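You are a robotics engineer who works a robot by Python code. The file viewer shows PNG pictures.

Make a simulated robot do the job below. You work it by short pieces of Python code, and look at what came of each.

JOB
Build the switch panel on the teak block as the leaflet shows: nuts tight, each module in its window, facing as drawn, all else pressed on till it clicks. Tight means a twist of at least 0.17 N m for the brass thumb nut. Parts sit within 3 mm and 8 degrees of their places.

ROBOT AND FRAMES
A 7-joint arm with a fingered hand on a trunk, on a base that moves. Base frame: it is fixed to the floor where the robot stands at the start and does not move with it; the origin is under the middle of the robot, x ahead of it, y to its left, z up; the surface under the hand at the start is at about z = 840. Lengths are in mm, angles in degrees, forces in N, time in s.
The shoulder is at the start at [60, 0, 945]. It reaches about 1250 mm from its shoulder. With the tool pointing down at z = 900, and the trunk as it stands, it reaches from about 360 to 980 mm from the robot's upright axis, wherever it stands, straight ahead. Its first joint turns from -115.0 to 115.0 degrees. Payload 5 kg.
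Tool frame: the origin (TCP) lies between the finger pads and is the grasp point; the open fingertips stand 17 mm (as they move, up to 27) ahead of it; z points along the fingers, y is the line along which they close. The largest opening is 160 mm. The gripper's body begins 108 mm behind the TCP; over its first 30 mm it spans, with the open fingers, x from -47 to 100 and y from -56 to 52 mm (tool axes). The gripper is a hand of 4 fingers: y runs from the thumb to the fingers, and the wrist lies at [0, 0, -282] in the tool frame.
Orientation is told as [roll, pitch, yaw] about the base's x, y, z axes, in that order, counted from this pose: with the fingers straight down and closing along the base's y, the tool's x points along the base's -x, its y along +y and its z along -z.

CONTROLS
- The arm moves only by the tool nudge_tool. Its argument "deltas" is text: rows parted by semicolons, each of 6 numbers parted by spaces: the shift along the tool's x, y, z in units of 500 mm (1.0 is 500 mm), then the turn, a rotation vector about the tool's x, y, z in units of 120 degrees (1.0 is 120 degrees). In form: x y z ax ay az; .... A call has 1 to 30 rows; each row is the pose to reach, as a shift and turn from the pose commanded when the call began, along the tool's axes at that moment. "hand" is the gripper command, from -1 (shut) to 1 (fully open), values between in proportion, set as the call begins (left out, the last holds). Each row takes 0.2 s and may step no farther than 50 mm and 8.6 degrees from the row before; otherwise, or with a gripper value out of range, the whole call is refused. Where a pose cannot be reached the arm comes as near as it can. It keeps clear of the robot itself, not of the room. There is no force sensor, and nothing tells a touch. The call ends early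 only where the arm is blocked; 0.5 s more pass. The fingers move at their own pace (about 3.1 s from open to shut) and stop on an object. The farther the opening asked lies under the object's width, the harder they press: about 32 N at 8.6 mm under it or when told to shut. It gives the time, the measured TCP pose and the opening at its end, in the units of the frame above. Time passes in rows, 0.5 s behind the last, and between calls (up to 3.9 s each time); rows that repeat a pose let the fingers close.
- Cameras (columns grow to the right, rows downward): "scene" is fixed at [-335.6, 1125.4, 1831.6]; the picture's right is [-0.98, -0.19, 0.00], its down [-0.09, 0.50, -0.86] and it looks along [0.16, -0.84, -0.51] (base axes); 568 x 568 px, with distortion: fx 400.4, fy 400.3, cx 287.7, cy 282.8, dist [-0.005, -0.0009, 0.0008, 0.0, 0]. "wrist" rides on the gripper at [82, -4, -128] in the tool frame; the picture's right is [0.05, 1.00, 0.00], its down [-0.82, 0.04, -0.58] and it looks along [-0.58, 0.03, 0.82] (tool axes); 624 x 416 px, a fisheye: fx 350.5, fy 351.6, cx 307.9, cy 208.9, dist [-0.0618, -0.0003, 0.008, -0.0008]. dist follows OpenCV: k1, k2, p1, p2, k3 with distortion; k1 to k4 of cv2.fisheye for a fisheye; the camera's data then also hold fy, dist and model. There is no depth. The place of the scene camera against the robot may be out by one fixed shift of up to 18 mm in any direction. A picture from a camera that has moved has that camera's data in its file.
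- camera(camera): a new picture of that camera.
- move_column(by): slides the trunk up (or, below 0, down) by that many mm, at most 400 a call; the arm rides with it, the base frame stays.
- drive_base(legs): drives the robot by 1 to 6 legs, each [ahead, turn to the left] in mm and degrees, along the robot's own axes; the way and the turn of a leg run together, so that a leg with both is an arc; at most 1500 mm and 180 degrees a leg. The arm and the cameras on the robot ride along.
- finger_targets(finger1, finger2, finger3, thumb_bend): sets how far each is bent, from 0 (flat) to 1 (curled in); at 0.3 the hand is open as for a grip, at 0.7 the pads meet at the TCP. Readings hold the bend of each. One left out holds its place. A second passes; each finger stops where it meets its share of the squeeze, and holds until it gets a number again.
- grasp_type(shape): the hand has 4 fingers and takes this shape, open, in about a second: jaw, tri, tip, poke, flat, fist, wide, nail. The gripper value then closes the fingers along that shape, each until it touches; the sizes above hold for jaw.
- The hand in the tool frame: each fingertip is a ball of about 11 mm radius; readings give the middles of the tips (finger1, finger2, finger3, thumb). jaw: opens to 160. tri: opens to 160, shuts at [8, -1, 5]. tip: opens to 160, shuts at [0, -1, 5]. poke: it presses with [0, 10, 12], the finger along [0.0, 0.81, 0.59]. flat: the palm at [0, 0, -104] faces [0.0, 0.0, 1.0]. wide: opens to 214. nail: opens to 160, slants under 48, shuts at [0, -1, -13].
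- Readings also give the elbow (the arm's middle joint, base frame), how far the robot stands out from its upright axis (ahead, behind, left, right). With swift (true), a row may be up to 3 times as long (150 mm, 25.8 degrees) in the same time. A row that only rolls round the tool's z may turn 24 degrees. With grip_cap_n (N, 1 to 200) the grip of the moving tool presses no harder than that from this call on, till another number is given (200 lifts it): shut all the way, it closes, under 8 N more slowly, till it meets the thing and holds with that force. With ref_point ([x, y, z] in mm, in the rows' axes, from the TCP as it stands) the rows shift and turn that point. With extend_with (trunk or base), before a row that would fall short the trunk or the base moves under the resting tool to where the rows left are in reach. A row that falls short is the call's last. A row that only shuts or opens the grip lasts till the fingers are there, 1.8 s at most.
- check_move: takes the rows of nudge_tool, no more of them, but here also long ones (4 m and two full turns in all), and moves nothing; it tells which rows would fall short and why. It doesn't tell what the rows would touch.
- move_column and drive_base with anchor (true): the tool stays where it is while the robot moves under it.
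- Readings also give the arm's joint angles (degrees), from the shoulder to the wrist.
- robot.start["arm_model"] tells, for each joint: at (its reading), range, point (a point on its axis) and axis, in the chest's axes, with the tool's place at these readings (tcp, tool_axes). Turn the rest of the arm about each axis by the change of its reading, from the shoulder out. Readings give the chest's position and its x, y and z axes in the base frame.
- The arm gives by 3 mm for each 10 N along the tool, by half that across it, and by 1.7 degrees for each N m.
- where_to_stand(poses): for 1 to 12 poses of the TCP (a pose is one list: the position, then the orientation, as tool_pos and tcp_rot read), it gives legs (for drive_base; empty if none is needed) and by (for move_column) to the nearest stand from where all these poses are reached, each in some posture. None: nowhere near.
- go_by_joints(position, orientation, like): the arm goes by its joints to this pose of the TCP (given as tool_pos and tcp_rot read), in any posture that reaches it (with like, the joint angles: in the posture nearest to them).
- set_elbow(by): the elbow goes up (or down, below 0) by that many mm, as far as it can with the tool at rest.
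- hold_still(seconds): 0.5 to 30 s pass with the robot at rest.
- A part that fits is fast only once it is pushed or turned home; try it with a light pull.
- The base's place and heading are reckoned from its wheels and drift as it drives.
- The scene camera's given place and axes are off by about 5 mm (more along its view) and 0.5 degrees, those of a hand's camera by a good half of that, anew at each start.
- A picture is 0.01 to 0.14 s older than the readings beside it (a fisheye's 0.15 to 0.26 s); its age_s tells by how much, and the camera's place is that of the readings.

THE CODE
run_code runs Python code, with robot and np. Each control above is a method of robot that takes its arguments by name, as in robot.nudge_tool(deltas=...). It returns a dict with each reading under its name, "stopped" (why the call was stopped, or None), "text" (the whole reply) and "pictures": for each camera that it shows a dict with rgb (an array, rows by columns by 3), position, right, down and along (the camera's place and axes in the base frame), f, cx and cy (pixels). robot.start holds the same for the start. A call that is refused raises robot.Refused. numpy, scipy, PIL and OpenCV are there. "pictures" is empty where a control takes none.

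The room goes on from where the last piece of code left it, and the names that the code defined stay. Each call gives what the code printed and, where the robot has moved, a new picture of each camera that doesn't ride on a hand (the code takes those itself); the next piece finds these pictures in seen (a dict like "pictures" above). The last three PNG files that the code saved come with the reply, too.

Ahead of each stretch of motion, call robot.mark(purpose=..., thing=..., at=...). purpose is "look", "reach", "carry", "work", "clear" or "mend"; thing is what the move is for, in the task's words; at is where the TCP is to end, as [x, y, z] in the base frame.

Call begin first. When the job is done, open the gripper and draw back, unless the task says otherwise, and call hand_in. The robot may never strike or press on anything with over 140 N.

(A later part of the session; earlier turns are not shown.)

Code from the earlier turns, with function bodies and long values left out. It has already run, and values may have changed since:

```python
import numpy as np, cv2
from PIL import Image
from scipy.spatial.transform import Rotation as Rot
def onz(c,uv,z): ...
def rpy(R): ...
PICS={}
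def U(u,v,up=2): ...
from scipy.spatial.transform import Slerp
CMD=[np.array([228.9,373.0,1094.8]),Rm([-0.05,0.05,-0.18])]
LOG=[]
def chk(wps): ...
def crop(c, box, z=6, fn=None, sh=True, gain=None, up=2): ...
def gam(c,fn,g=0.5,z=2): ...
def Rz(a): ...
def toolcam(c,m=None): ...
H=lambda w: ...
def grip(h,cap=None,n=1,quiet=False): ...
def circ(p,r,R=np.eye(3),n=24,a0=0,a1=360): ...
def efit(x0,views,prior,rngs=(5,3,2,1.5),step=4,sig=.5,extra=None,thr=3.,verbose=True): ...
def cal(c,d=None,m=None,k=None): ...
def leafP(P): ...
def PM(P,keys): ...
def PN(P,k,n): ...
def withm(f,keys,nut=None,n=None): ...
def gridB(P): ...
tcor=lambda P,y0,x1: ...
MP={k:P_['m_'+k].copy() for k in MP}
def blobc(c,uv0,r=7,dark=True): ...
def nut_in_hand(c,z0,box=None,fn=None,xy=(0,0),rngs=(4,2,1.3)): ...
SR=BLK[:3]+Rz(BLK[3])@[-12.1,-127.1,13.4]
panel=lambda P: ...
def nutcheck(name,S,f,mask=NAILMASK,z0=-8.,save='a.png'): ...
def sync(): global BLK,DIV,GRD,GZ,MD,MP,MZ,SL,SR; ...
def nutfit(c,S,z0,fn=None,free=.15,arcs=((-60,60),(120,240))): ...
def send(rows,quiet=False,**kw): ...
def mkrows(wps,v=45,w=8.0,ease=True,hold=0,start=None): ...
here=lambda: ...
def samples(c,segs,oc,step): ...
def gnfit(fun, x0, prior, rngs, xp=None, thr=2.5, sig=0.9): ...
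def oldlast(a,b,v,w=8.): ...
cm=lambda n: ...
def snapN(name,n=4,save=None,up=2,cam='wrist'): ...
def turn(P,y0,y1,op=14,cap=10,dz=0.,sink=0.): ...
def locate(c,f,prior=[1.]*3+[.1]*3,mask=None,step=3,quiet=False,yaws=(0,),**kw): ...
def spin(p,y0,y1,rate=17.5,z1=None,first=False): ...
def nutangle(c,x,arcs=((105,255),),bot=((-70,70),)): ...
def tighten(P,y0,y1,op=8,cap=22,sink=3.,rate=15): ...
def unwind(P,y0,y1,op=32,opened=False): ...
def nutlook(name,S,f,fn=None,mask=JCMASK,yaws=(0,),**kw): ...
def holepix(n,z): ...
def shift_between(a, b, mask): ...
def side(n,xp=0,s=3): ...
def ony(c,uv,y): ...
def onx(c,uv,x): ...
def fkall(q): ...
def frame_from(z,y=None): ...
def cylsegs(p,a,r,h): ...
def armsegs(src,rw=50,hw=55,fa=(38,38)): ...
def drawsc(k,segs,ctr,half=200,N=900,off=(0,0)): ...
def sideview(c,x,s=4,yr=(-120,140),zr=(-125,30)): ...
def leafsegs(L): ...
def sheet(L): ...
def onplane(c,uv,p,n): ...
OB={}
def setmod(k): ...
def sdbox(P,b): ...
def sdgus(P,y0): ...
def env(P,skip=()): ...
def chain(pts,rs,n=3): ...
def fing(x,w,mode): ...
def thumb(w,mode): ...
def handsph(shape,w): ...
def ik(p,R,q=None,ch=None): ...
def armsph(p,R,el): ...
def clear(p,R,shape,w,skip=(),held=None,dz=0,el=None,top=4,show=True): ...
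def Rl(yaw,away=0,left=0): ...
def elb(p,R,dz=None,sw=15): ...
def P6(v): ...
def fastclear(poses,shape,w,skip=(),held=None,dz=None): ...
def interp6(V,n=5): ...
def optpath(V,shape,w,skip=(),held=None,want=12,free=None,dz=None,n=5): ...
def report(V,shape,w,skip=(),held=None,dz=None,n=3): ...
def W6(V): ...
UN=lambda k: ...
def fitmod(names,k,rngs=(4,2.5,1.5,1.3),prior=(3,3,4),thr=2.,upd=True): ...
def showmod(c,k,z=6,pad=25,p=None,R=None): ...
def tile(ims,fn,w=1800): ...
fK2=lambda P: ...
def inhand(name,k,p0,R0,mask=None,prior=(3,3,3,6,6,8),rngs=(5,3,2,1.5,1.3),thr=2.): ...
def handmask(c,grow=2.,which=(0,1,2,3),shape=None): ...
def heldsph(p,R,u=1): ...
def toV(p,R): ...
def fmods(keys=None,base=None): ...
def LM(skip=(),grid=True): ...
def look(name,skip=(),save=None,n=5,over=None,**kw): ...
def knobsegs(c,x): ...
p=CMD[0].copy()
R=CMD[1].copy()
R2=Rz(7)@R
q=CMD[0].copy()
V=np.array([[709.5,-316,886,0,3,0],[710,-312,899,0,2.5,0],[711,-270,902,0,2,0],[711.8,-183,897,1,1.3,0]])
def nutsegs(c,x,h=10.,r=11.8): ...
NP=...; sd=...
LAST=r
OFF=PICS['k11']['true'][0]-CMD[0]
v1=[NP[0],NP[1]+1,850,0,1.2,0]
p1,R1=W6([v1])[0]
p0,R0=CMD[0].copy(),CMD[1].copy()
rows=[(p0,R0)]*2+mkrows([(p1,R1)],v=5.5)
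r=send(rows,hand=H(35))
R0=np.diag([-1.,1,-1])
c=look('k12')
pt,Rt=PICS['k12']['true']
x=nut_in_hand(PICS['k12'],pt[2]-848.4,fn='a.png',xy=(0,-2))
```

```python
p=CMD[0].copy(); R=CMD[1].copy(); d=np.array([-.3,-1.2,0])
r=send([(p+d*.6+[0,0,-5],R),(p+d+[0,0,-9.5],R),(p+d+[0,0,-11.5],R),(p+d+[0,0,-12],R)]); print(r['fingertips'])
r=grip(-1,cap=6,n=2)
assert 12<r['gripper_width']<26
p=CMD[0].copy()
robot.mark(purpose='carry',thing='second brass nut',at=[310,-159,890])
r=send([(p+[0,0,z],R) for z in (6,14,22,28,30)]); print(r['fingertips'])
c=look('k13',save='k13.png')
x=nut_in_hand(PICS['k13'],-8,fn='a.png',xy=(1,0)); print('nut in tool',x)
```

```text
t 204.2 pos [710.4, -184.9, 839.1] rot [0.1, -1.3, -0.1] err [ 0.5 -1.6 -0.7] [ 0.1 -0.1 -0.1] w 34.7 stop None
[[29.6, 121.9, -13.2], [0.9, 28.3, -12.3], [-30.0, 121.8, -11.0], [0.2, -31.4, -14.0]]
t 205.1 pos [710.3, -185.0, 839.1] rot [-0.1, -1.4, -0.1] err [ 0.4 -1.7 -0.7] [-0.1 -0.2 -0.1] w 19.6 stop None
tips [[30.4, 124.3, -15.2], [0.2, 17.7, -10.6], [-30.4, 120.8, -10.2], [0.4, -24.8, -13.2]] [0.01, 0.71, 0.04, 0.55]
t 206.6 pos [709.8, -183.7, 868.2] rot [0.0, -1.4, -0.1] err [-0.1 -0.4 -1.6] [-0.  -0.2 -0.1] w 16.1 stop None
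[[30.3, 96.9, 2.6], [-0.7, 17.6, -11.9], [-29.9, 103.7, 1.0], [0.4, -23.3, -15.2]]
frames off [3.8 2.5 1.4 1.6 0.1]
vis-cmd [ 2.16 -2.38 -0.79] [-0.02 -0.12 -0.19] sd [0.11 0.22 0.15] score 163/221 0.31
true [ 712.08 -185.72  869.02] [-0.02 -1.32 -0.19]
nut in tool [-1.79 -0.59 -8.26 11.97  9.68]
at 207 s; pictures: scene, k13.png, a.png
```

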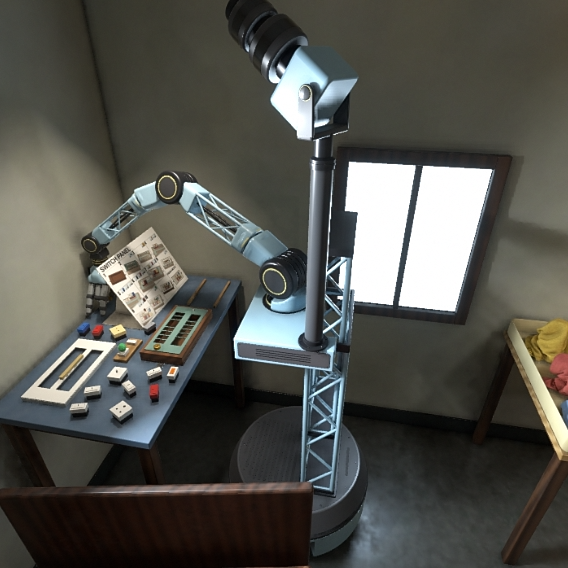

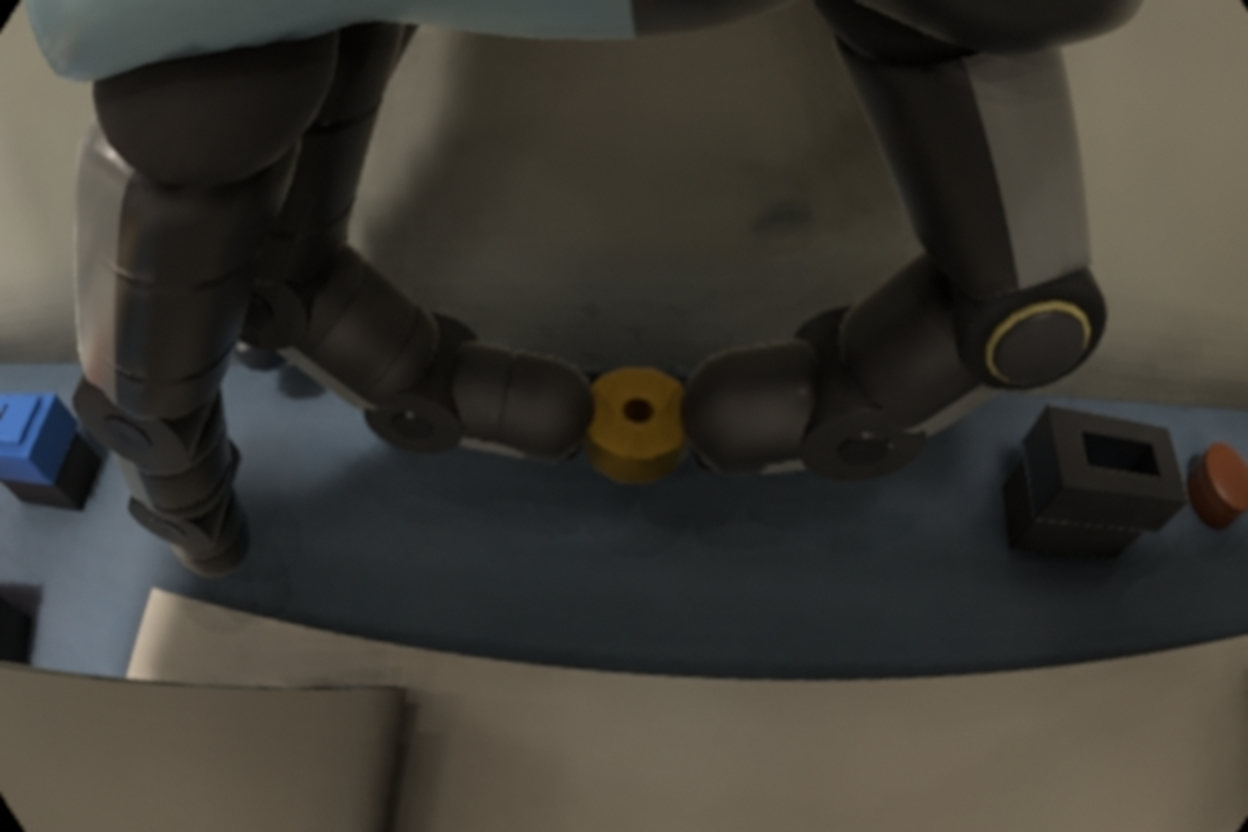

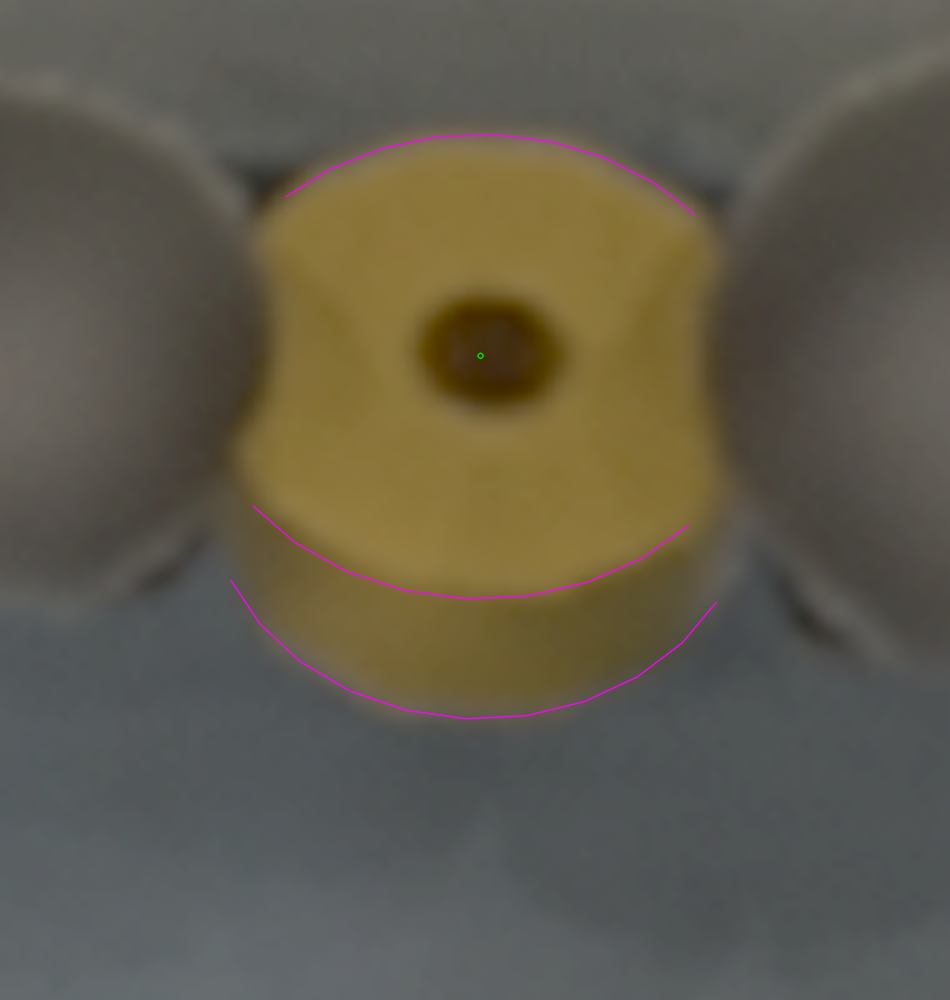

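```python
print(SR,GZ)
OFF=np.array([2.0,-2.2,-.6])
V=np.array([[712.1,-185.7,869,0,1.3,0],[712,-180,897,0,1.2,0],[712,-160,905,0,.8,0],[712,-120,905.5,0,.7,0],[711.5,-42,905,-2,1.2,0],[706,-5,911,-3,2,0],[670,32,922,-3,2,0],[570,45,932,0,1,0],[470,-10,935,15,0,0],[375,-115,930,45,0,0],[318,-157,915,70,0,0],[309.8,-159.1,903,76,0,0]])
V=optpath(V,'nailc',20,want=16,free=[6,7,8,9],n=4); report(V,'nailc',20,n=2); V6=V.copy()
chk(W6(V[1:]))
for yw in (70,74,78,82): clear([309.8,-159.1,887],Rl(yw),'nailc',20,el=elb(np.array([309.8,-159.1,887]),Rl(yw)),top=4)
```

```text
[ 309.81 -159.04  891.64] 881.909059745048
[ 712. -186.  869.    0.    1.    0.] palm/wall 11 wrist/wall 12 f1/plate 13 f1/table 13
[ 712. -183.  883.    0.    1.    0.] palm/wall 11 wrist/wall 12 f3/wall 16 cam/leaf 23
[ 712. -180.  897.    0.    1.    0.] palm/wall 11 wrist/wall 11 f3/wall 16 cam/leaf 16
[ 712. -170.  901.    0.    1.    0.] palm/wall 10 wrist/wall 11 cam/leaf 14 f3/wall 16
[ 712. -160.  905.    0.    1.    0.] palm/wall 10 wrist/wall 10 cam/leaf 12 f3/wall 16
[ 712. -140.  905.    0.    1.    0.] cam/gus1 6 palm/wall 10 wrist/wall 10 cam/leaf 12
[ 712. -120.  906.    0.    1.    0.] cam/gus1 7 palm/wall 10 wrist/wall 11 cam/leaf 11
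[712. -81. 905.  -1.   1.   0.] palm/wall 10 cam/leaf 10 f1/blue 13 wrist/wall 13
[712. -42. 905.  -2.   1.   0.] cam/leaf 9 palm/wall 10 f3/wall 14 wrist/wall 16
[709. -24. 908.  -2.   2.   0.] cam/leaf 13 palm/wall 13 f3/wall 15 wrist/wall 21
[706.  -5. 911.  -3.   2.   0.] palm/wall 17 f3/wall 17 wrist/wall 27 cam/leaf 29
[673.  17. 918.  -2.   2.   1.] palm/leaf 22 f1/cover 43 f2/blue 44 th/blue 46
[640.  39. 925.  -1.   2.   2.] palm/leaf 35 f1/bar 37 f1/cover 49 f2/redB 49
[594.  45. 931.   2.   2.   2.] th/leaf 23 palm/leaf 41 f3/bar 43 f1/cover 54
[548.  50. 938.   6.   2.   3.] th/leaf 19 f1/lamp 23 palm/leaf 54 f3/bar 55
[503.  20. 938.  14.   2.   2.] f1/lamp 16 th/leaf 19 f3/lamp 23 f2/lamp 53
[459. -10. 937.  23.   1.   2.] f3/lamp 20 f1/block 34 th/leaf 44 f3/block 54
[419. -51. 932.  35.   1.   1.] f3/block 31 f1/block 31 f2/block 50 th/block 58
[379. -92. 928.  47.   1.   1.] f3/block 27 f1/block 27 f2/block 46 th/block 47
[ 349. -125.  921.   59.    0.    0.] f3/block 22 f1/block 22 f2/block 40 th/block 40
[ 318. -157.  915.   70.    0.    0.] f3/block 17 f1/block 25 f2/block 34 th/block 34
[ 314. -158.  909.   73.    0.    0.] f3/block 13 f1/block 24 f2/block 28 th/block 28
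[ 310. -159.  903.   76.    0.    0.] f3/block 12 f2/block 22 th/block 22 f1/block 24
every row is in reach
fingertips at the last pose, as now bent (base frame): [[206.0, -163.0, 899.0], [291.0, -154.0, 914.0], [214.0, -104.0, 901.0], [329.0, -163.0, 916.0]]
[ 310. -159.  887.] [ 0.  0. 70.] f3/block -1 f2/block 6 th/block 6 f1/block 19 el [ 198.    1. 1589.]
[ 310. -159.  887.] [ 0.  0. 74.] f3/block 3 f2/block 6 th/block 6 f1/block 19 el [ 198.    1. 1589.]
[ 310. -159.  887.] [ 0.  0. 78.] f2/block 6 th/block 6 f3/block 6 f1/block 18 el [ 198.    1. 1589.]
[ 310. -159.  887.] [ 0.  0. 82.] f2/block 6 th/block 6 f3/block 9 f1/block 17 el [ 198.    1. 1589.]
at 207 s; pictures: scene
```

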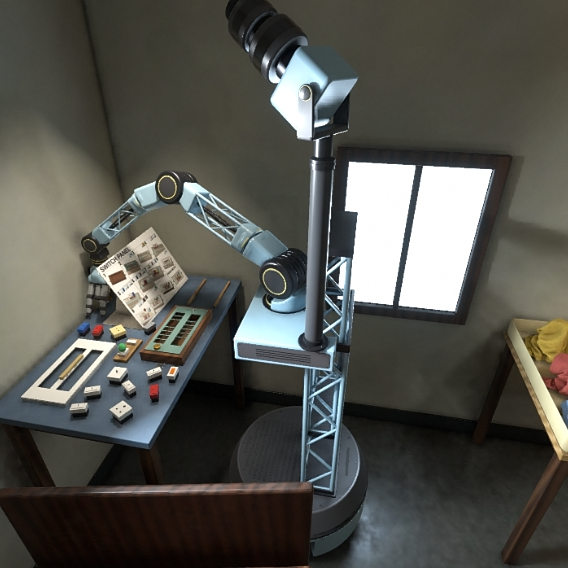

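```python
def flow(wps,vs,w=8.3,start=None,soft=True):
    p0_,Ra=start or CMD
    P=np.array([p0_]+[p for p,_ in wps],float); Rs=[Ra]+[R for _,R in wps]; T=[0]
    vs=[vs]*len(wps) if np.isscalar(vs) else vs
    for i in range(1,len(P)):
        a=np.degrees(Rot.from_matrix(Rs[i-1].T@Rs[i]).magnitude()); T.append(T[-1]+max(np.linalg.norm(P[i]-P[i-1])/vs[i-1],a/w,1e-6))
    T=np.array(T); n=max(0,int(np.ceil(T[-1]-1.15))); st=np.r_[.5,np.ones(n),.53,.12] if soft else np.ones(int(np.ceil(T[-1])))
    s=np.clip(np.cumsum(st)/st.sum()*T[-1],0,T[-1]); sl_=Slerp(T,Rot.from_matrix(np.array(Rs)))
    return [(np.array([np.interp(t,T,P[:,k]) for k in range(3)]),sl_(t).as_matrix()) for t in s]
def rowclear(rows,shape,w,skip=(),held=None,off=None):
    off=OFF if off is None else off; pp=[(CMD[0],CMD[1])]+rows; Q=[]
    for a,b in zip(pp[:-1],pp[1:]):
        sl_=Slerp([0,1],Rot.from_matrix([a[1],b[1]]))
        for t in(.33,.67,1): Q.append((a[0]*(1-t)+b[0]*t+off,sl_(t).as_matrix()))
    cl=fastclear(Q,shape,w,skip,held); i=cl.argmin(); o=clear(*Q[i],shape,w,skip,held,el=elb(*Q[i]),show=False)[0]
    print('rows',len(rows),'least clearance %.1f'%cl[i],o[1:],'at',np.round(Q[i][0])); return cl[i]
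Rg=CMD[1].copy(); Rn=Rz(80)@Rg
hov=np.array([SR[0],SR[1],917])-Rn@np.array([-1.5,-1.0,0])
W=W6(V6[1:10])+[(np.array([318,-152,921.])-[1,0,0],Rz(74)@Rg),(hov-[1.2,0,0],Rn)]
chk(W)
rows=flow(W,[18,14,17,19,22,36,42,42,42,40,20]); cl=rowclear(rows,'nailc',20)
assert cl>5 and len(rows)<=30
r=send(rows); print(r['fingertips'],r['joint angles'],r["joints allow a turn about the tool's z of"])
c=look('p1',save='p1.png',over='b.png')
x=nut_in_hand(PICS['p1'],-8.3,fn='a.png',xy=(-1.5,-1)); print('nut in tool',x)
```

```text
every row is in reach
fingertips at the last pose, as now bent (base frame): [[206.0, -174.0, 912.0], [290.0, -158.0, 928.0], [210.0, -114.0, 915.0], [329.0, -165.0, 930.0]]
rows 28 least clearance 6.0 ('cam', 'gus1') at [ 712. -139.  905.]
t 212.7 pos [306.8, -162.1, 915.0] rot [-0.2, -1.3, 80.2] err [-0.6 -1.8 -2. ] [ 0.1 -0.2  0.2] w 7.0 stop None
[[29.4, 112.6, -4.7], [-0.4, 11.4, -12.2], [-29.6, 115.2, -7.6], [-0.3, -19.6, -15.0]] [55.6, 32.8, 38.7, 134.9, -46.2, 25.8, -148.8] [360.0, -40.0]
frames off [4.  0.4 1.2 0.5 0.5]
vis-cmd [ 2.27 -1.36 -1.11] [ 0.14 -0.25  0.18] sd [0.09 0.09 0.14] score 811/1043 0.28
true [ 309.63 -161.7   915.85] [-0.22 -1.38 80.18]
nut in tool [-1.59 -0.35 -8.15 11.54  7.95]
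at 213 s; pictures: scene, p1.png, b.png, a.png
```

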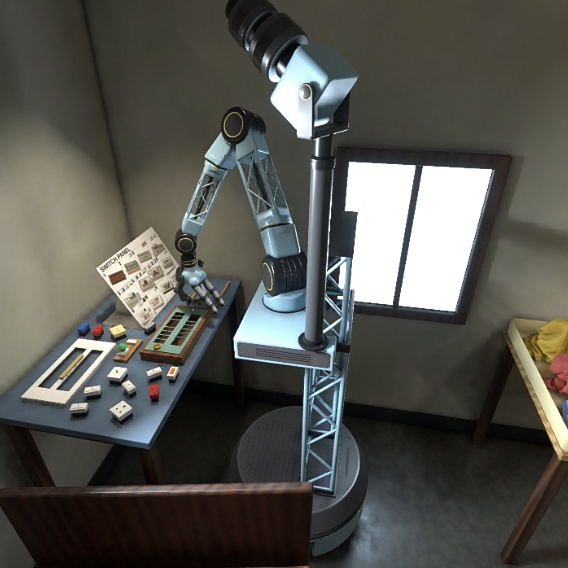

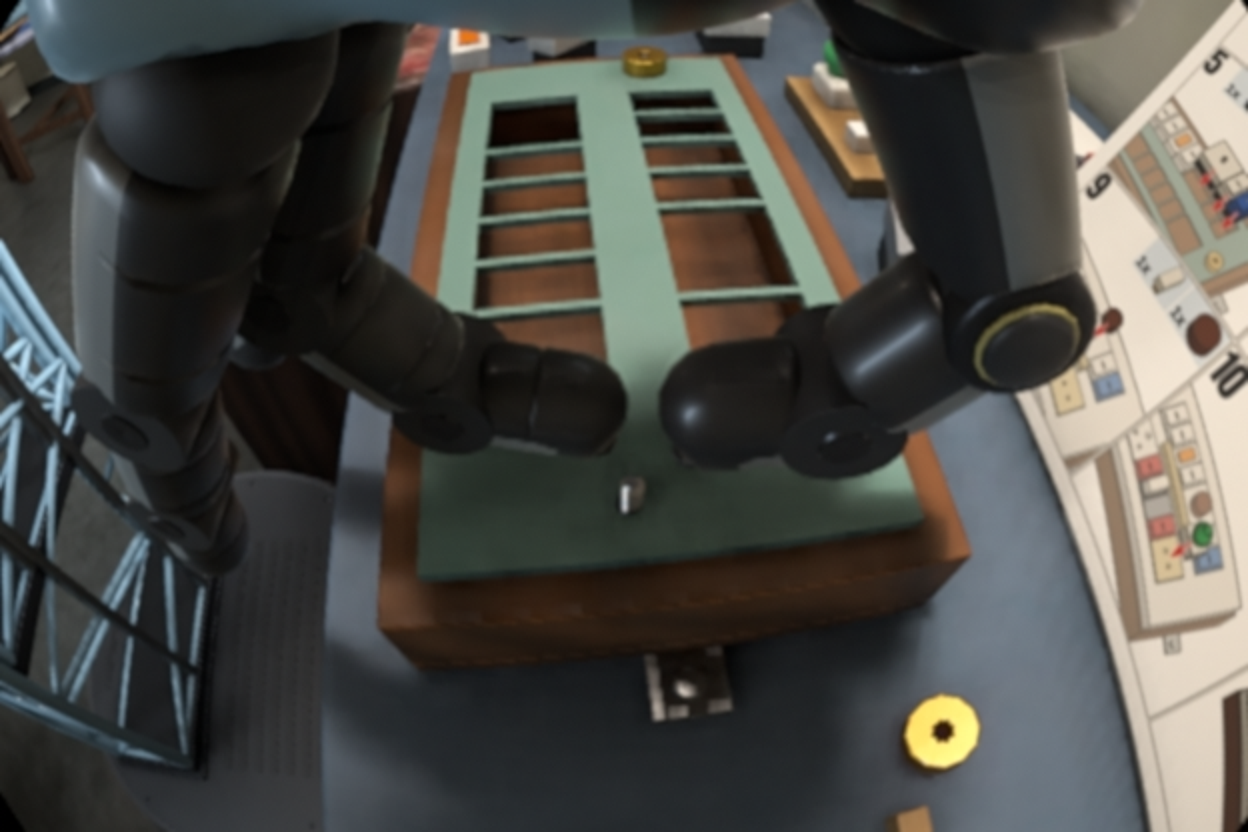

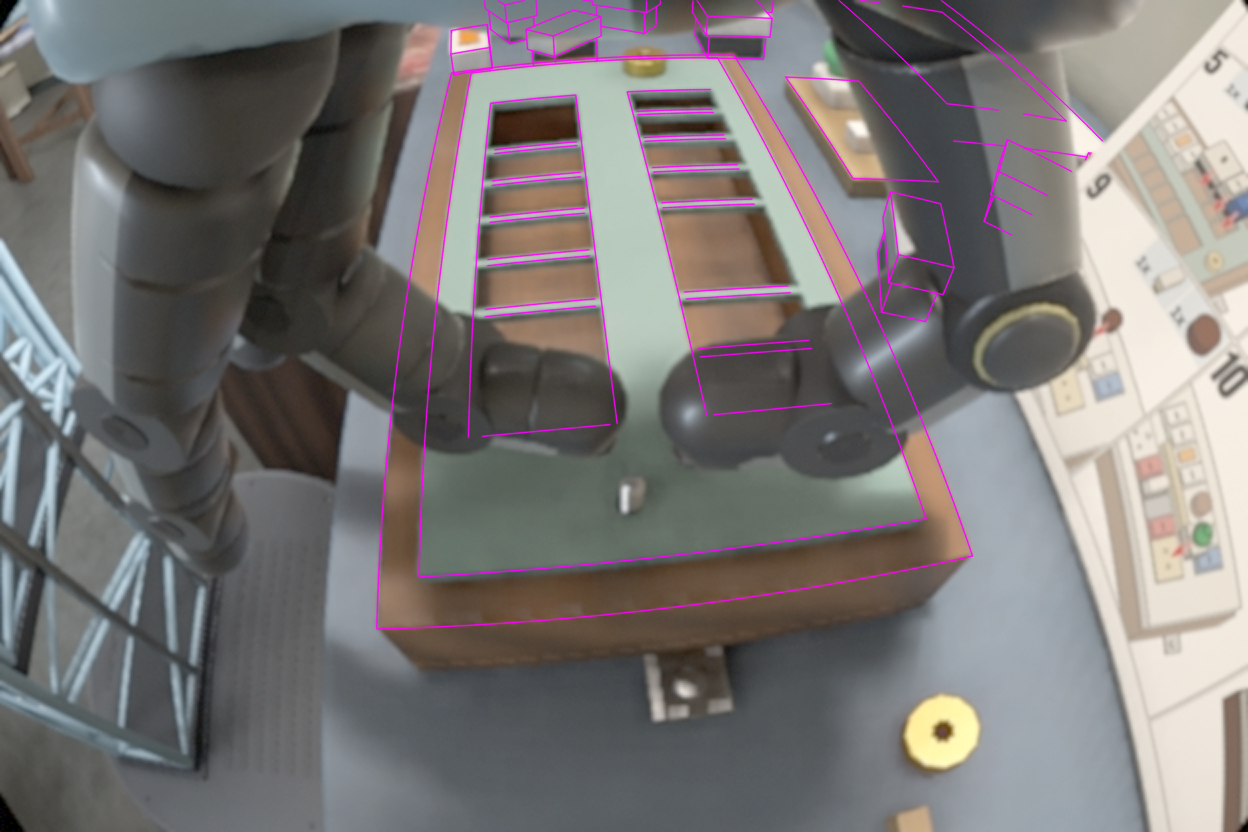

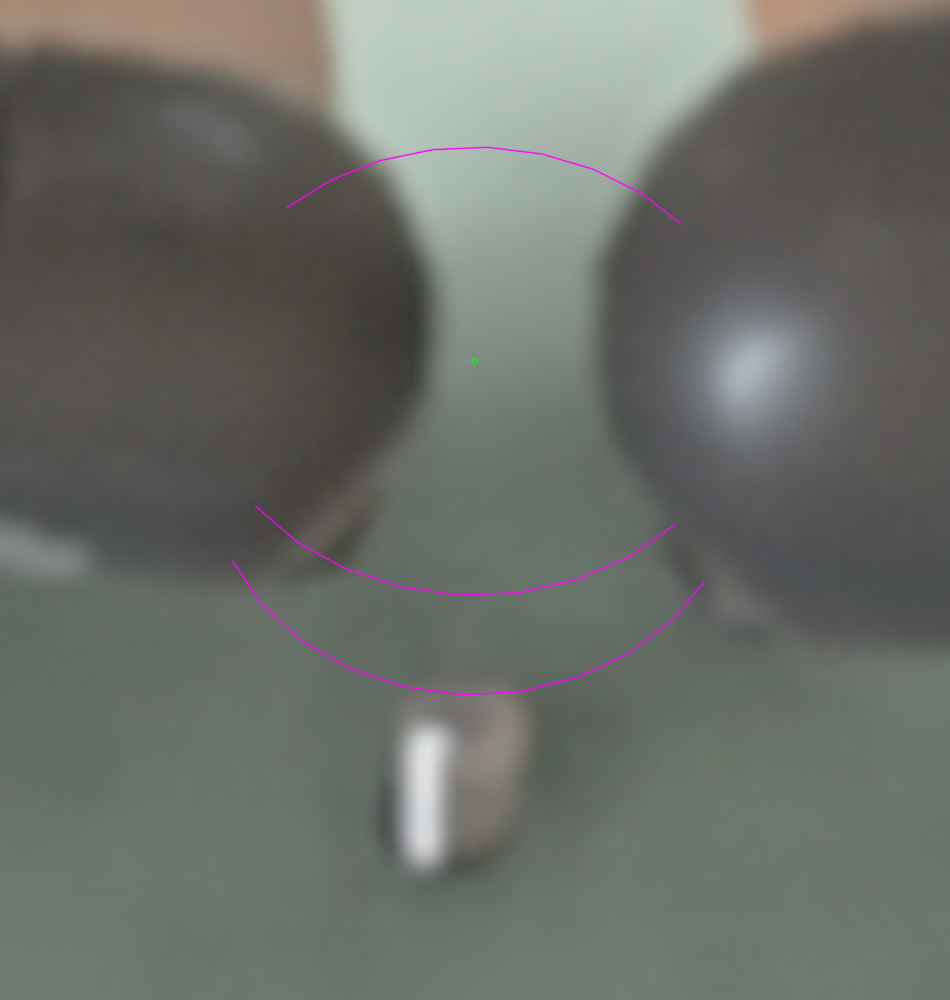

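```python
c=look('p2',save='p2.png'); print(PICS['p2']['gripper_width'])
q=onz(c,U(942,731),848.4)[0]; print(q)
NP,sd=efit([q[0],q[1],848.4],[lambda x:(c,nutsegs(c,x)[:24])],[3,3,.2],rngs=(3,2,1.5),step=1.5); print(NP,sd)
print('rail end',onz(c,[U(894,817),U(927,807)],850.7))
c7=cal(PICS['g7'])
print(onz(c7,[U(405*4/3,700*4/3-832),U(419*4/3,701*4/3-832),U(586*4/3,712*4/3-832),U(601*4/3,713*4/3-832)],850.7))
c0=cal(PICS['g1'])
gam(PICS['g1'],'a.png',g=.7)
s=snapN('sc6',6,cam='scene'); Image.fromarray(drawsc('sc6',[],np.array([380,-230,860]),260,1000)).save('b.png')
```

```text
frames off [6.7 2.9 0.1 2.1 2.8]
vis-cmd [ 2.26 -1.36 -1.12] [ 0.14 -0.25  0.17] sd [0.09 0.09 0.13] score 811/1045 0.28
true [ 309.62 -161.7   915.84] [-0.22 -1.38 80.18]
7.0
[ 393.61 -230.76  848.4 ]
n,med|r| [(48, 0.56)]
[ 393.75 -230.84  848.41] [0.15 0.1  0.2 ]
rail end [[ 372.02 -252.64  850.7 ]
 [ 382.59 -252.69  850.7 ]]
[[ 382.2  -257.69  850.7 ]
 [ 372.48 -255.89  850.7 ]
 [ 262.56 -250.19  850.7 ]
 [ 252.33 -250.9   850.7 ]]
at 213 s; pictures: p2.png, a.png, b.png
```

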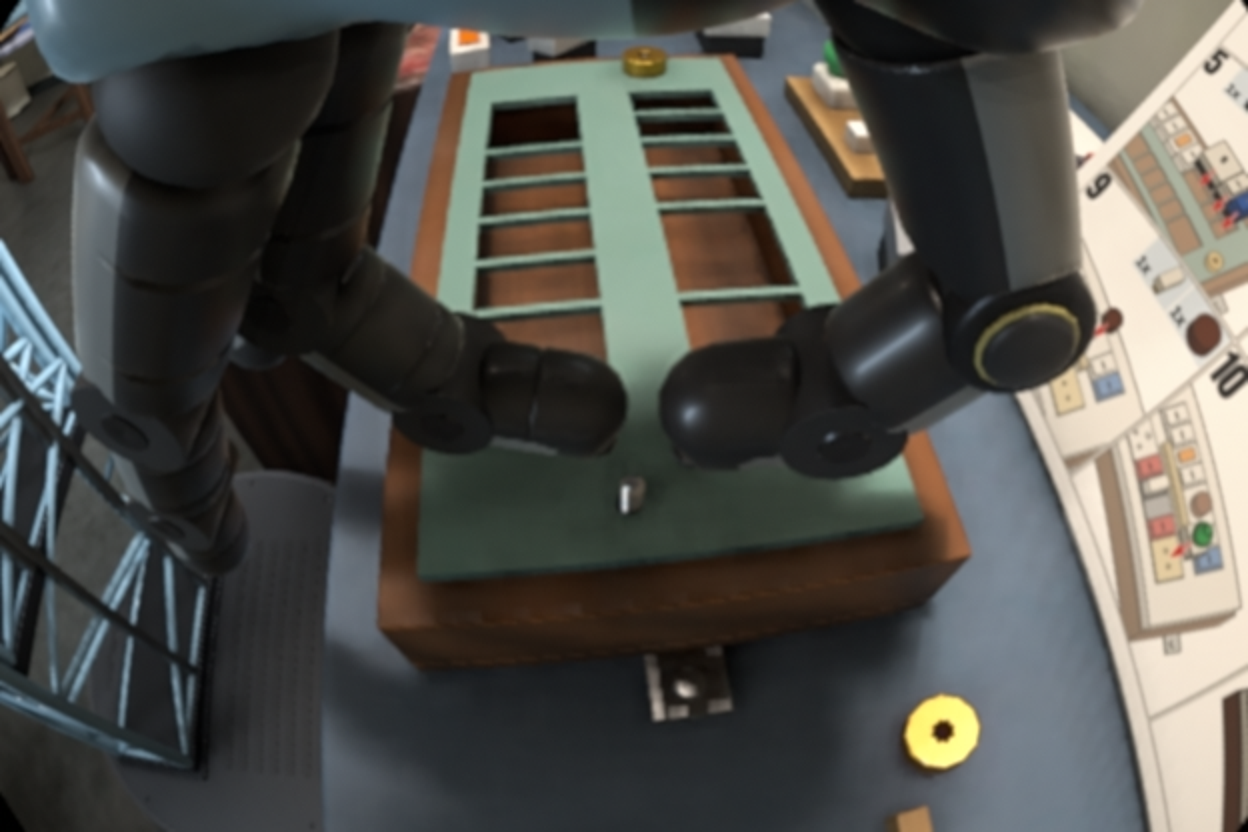

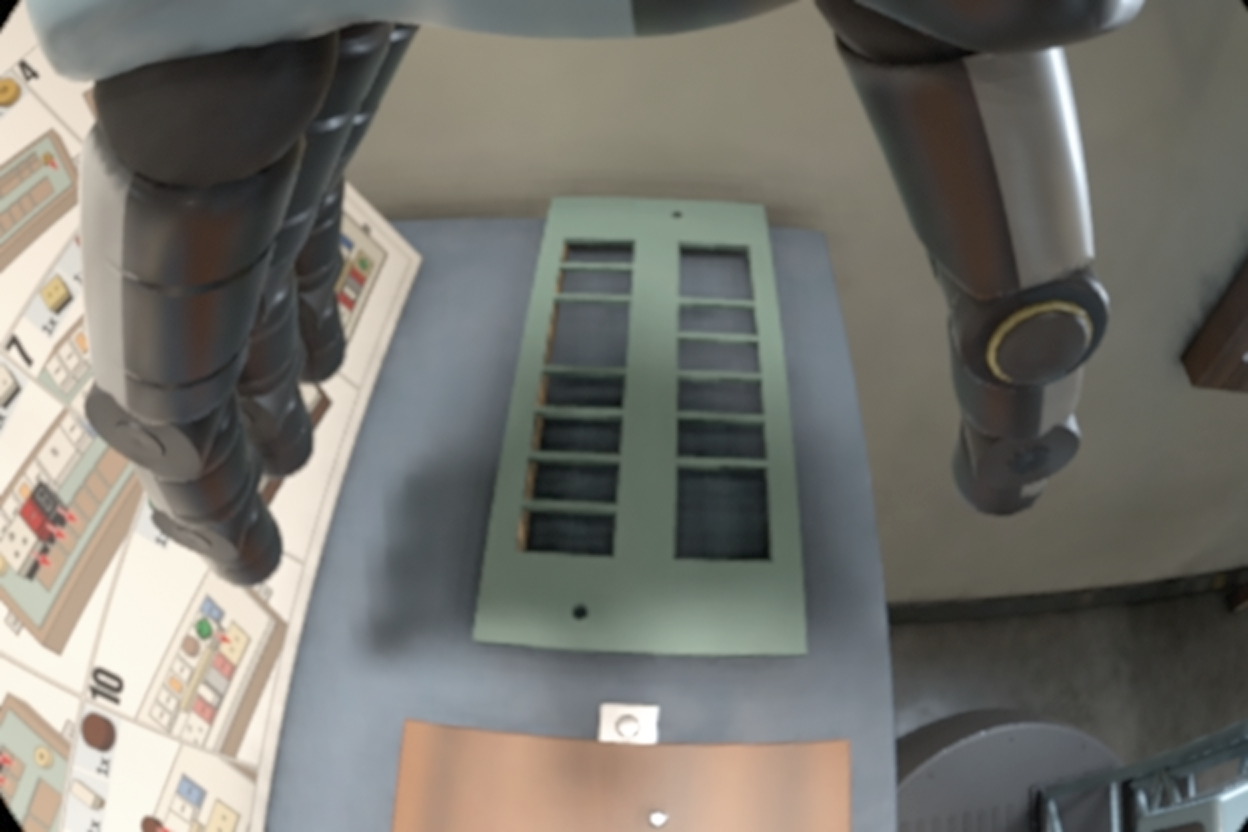

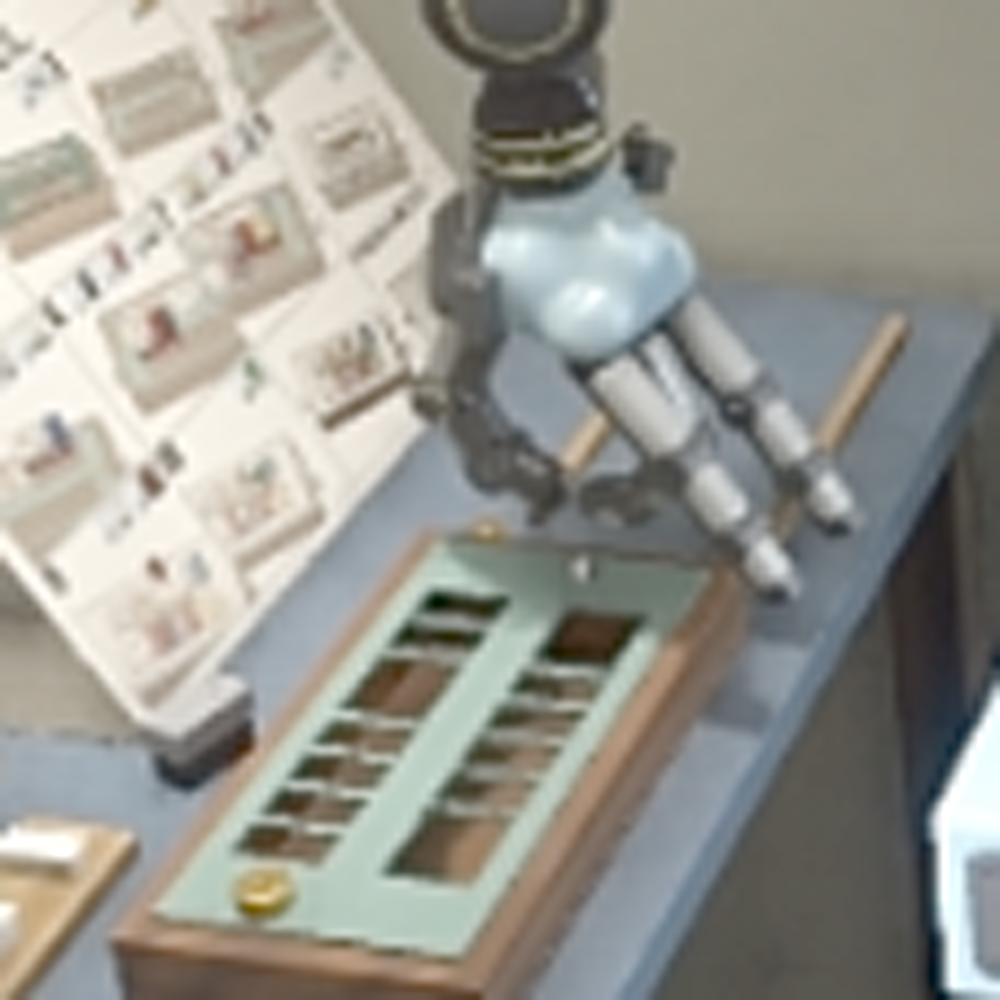

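```python
OB['stickA']=(np.array([377.4,-372.5,844.7]),np.eye(3),np.array([5.3,120,6.])); OB['stickB']=(np.array([257.5,-371.5,844.7]),np.eye(3),np.array([5.3,121,6.]))
OB['lug2']=(np.array([321.8,-199,842]),np.eye(3),np.array([12,12,5.])); OB.pop('nut')
c=cal(PICS['p2'])
f=lambda x:(c,circ(x[:3],x[3]))
x,sd=efit([NP[0],NP[1],848.4,12],[f],[2,2,.1,1],rngs=(2,1.5),step=1.5); print(x)
print('angle now',nutangle(c,np.r_[x,9.5],arcs=((-60,300),),bot=()))
c12=cal(PICS['k12']); print('angle in strip',nutangle(c12,np.array([712.27,-186.36,848.5,11.81,9.6]),arcs=((70,290),)))
c13=toolcam(PICS['k13'])
for yw in range(84,121,4):
    p=np.array([NP[0],NP[1],838.3]); clear(p,Rl(yw),'nail',35,['table'],el=elb(p,Rl(yw)),top=5)
a=crop(PICS['p2'],(890,680,1000,790),14); b=crop(PICS['k13'],(540,350,740,510),9); d=crop(PICS['n10'],(540,350,740,510),9); e=crop(PICS['p2'],(540,350,740,510),9)
tile([a,b,d,e],'a.png')
```

```text
n,med|r| [(48, 0.58)]
[ 393.77 -230.83  848.4    11.87]
angle now (20.3, np.float64(0.1))
angle in strip (18.8, np.float64(0.114))
[ 394. -231.  838.] [ 0.  0. 84.] f3/block -10 f1/stickB -5 f2/lug2 6 f2/stickA 14 th/leaf 15 el [ 258.  -58. 1528.]
[ 394. -231.  838.] [ 0.  0. 88.] f1/stickB -5 f3/block -2 f2/lug2 9 f2/stickA 12 th/leaf 15 el [ 258.  -58. 1528.]
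[ 394. -231.  838.] [ 0.  0. 92.] f1/stickB -3 f3/block 5 f2/stickA 10 f2/lug2 12 th/leaf 15 el [ 258.  -58. 1528.]
[ 394. -231.  838.] [ 0.  0. 96.] f1/stickB -0 f2/stickA 8 f3/block 12 f2/lug2 15 th/leaf 16 el [ 258.  -58. 1528.]
[ 394. -231.  838.] [  0.   0. 100.] f1/stickB 3 f2/stickA 6 th/leaf 16 f3/stickB 17 th/plate 18 el [ 258.  -58. 1528.]
[ 394. -231.  838.] [  0.   0. 104.] f2/stickA 4 f1/stickB 7 f3/stickB 8 th/leaf 17 th/plate 19 el [ 258.  -58. 1528.]
[ 394. -231.  838.] [  0.   0. 108.] f3/stickB -0 f2/stickA 2 f1/stickB 11 th/leaf 18 th/plate 20 el [ 258.  -58. 1528.]
[ 394. -231.  838.] [  0.   0. 112.] f3/stickB -6 f2/stickA 0 f1/stickB 16 th/leaf 19 th/plate 21 el [ 258.  -58. 1528.]
[ 394. -231.  838.] [  0.   0. 116.] f3/stickB -4 f2/stickA -1 th/leaf 21 f1/stickB 22 th/block 22 el [ 258.  -58. 1528.]
[ 394. -231.  838.] [  0.   0. 120.] f2/stickA -3 f3/stickB -2 th/block 20 th/leaf 22 th/plate 24 el [ 258.  -58. 1528.]
at 213 s; pictures: none, as the robot has not moved
```

View /workdir/runs/start0/a.png

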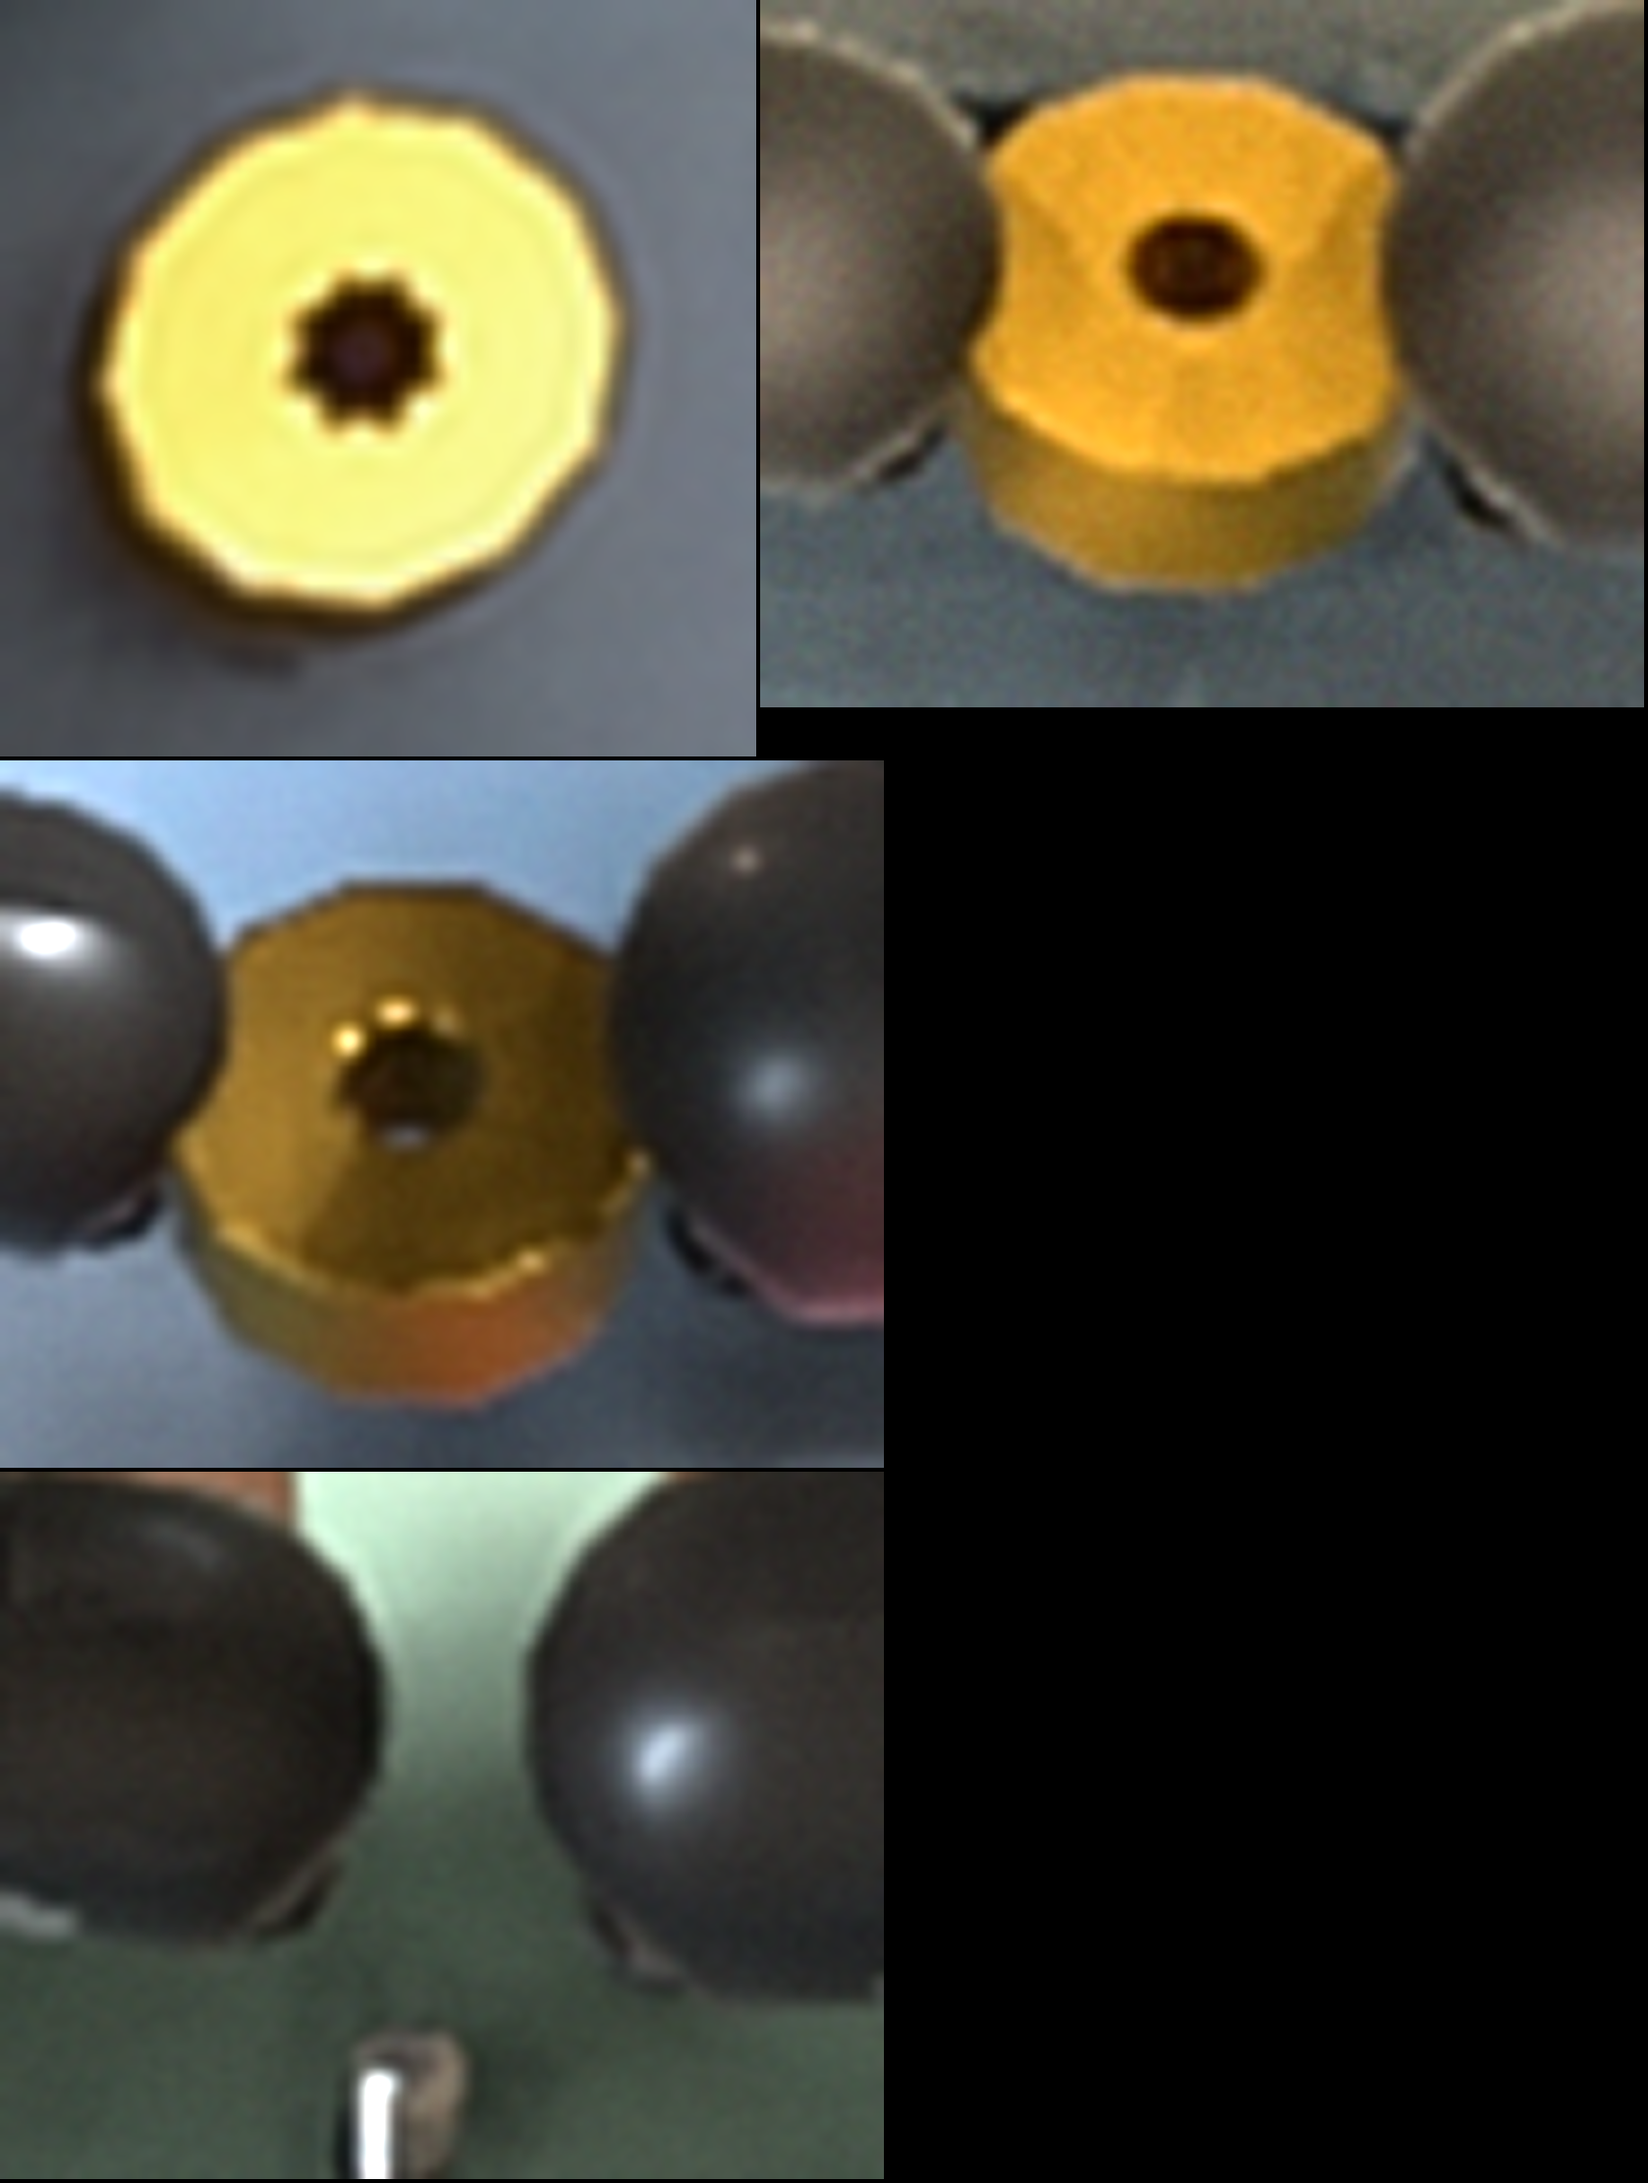

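```python
robot.mark(purpose='mend',thing='second brass nut, which slipped out and lies on the table',at=[394,-231,838])
OFF=np.array([2.0,-1.5,-1.0])
V=np.array([[360,-205,912,92,0,0],[390,-228,896,98,0,0],[393.2,-231,878,99,0,0],[393,-231,851,99,0,0]])
chk(W6(V))
rows=flow(W6(V),[30,26,18,14]); cl=rowclear(rows,'nail',35); assert cl>5
r=send(rows,hand=H(35)); print(r['fingertips'],r['joint angles'])
c=look('p3',save='p3.png'); pt,Rt=PICS['p3']['true']
x=nut_in_hand(PICS['p3'],pt[2]-848.4,fn='a.png',xy=(0,-1)); print('nut in tool',x, pt+Rt@x[:3])
```

```text
every row is in reach
fingertips at the last pose, as now bent (base frame): [[275.0, -279.0, 863.0], [380.0, -232.0, 862.0], [265.0, -220.0, 863.0], [408.0, -227.0, 865.0]]
rows 9 least clearance 7.9 ('f1', 'stickB') at [ 393. -231.  851.]
t 215.2 pos [391.3, -231.9, 850.9] rot [0.1, -0.1, 98.8] err [ 0.3 -2.4 -1.1] [ 0.1  0.1 -0.2] w 33.5 stop None
[[29.9, 124.5, -14.9], [0.4, 28.2, -10.8], [-29.5, 124.3, -13.5], [0.3, -30.3, -14.2]] [56.9, 48.4, 39.6, 119.7, -58.2, 34.0, -163.9]
frames off [0.5 0.7 0.6 1.2 1.5]
vis-cmd [ 2.89 -0.36 -2.59] [ 0.08  0.14 -0.11] sd [0.15 0.37 0.3 ] score 153/192 0.19
true [ 393.89 -229.86  849.41] [ 0.13 -0.1  98.89]
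nut in tool [ 0.68 -0.96  0.97 11.68  9.47] [ 394.94 -230.38  848.43]
at 215 s; pictures: scene, p3.png, a.png
```

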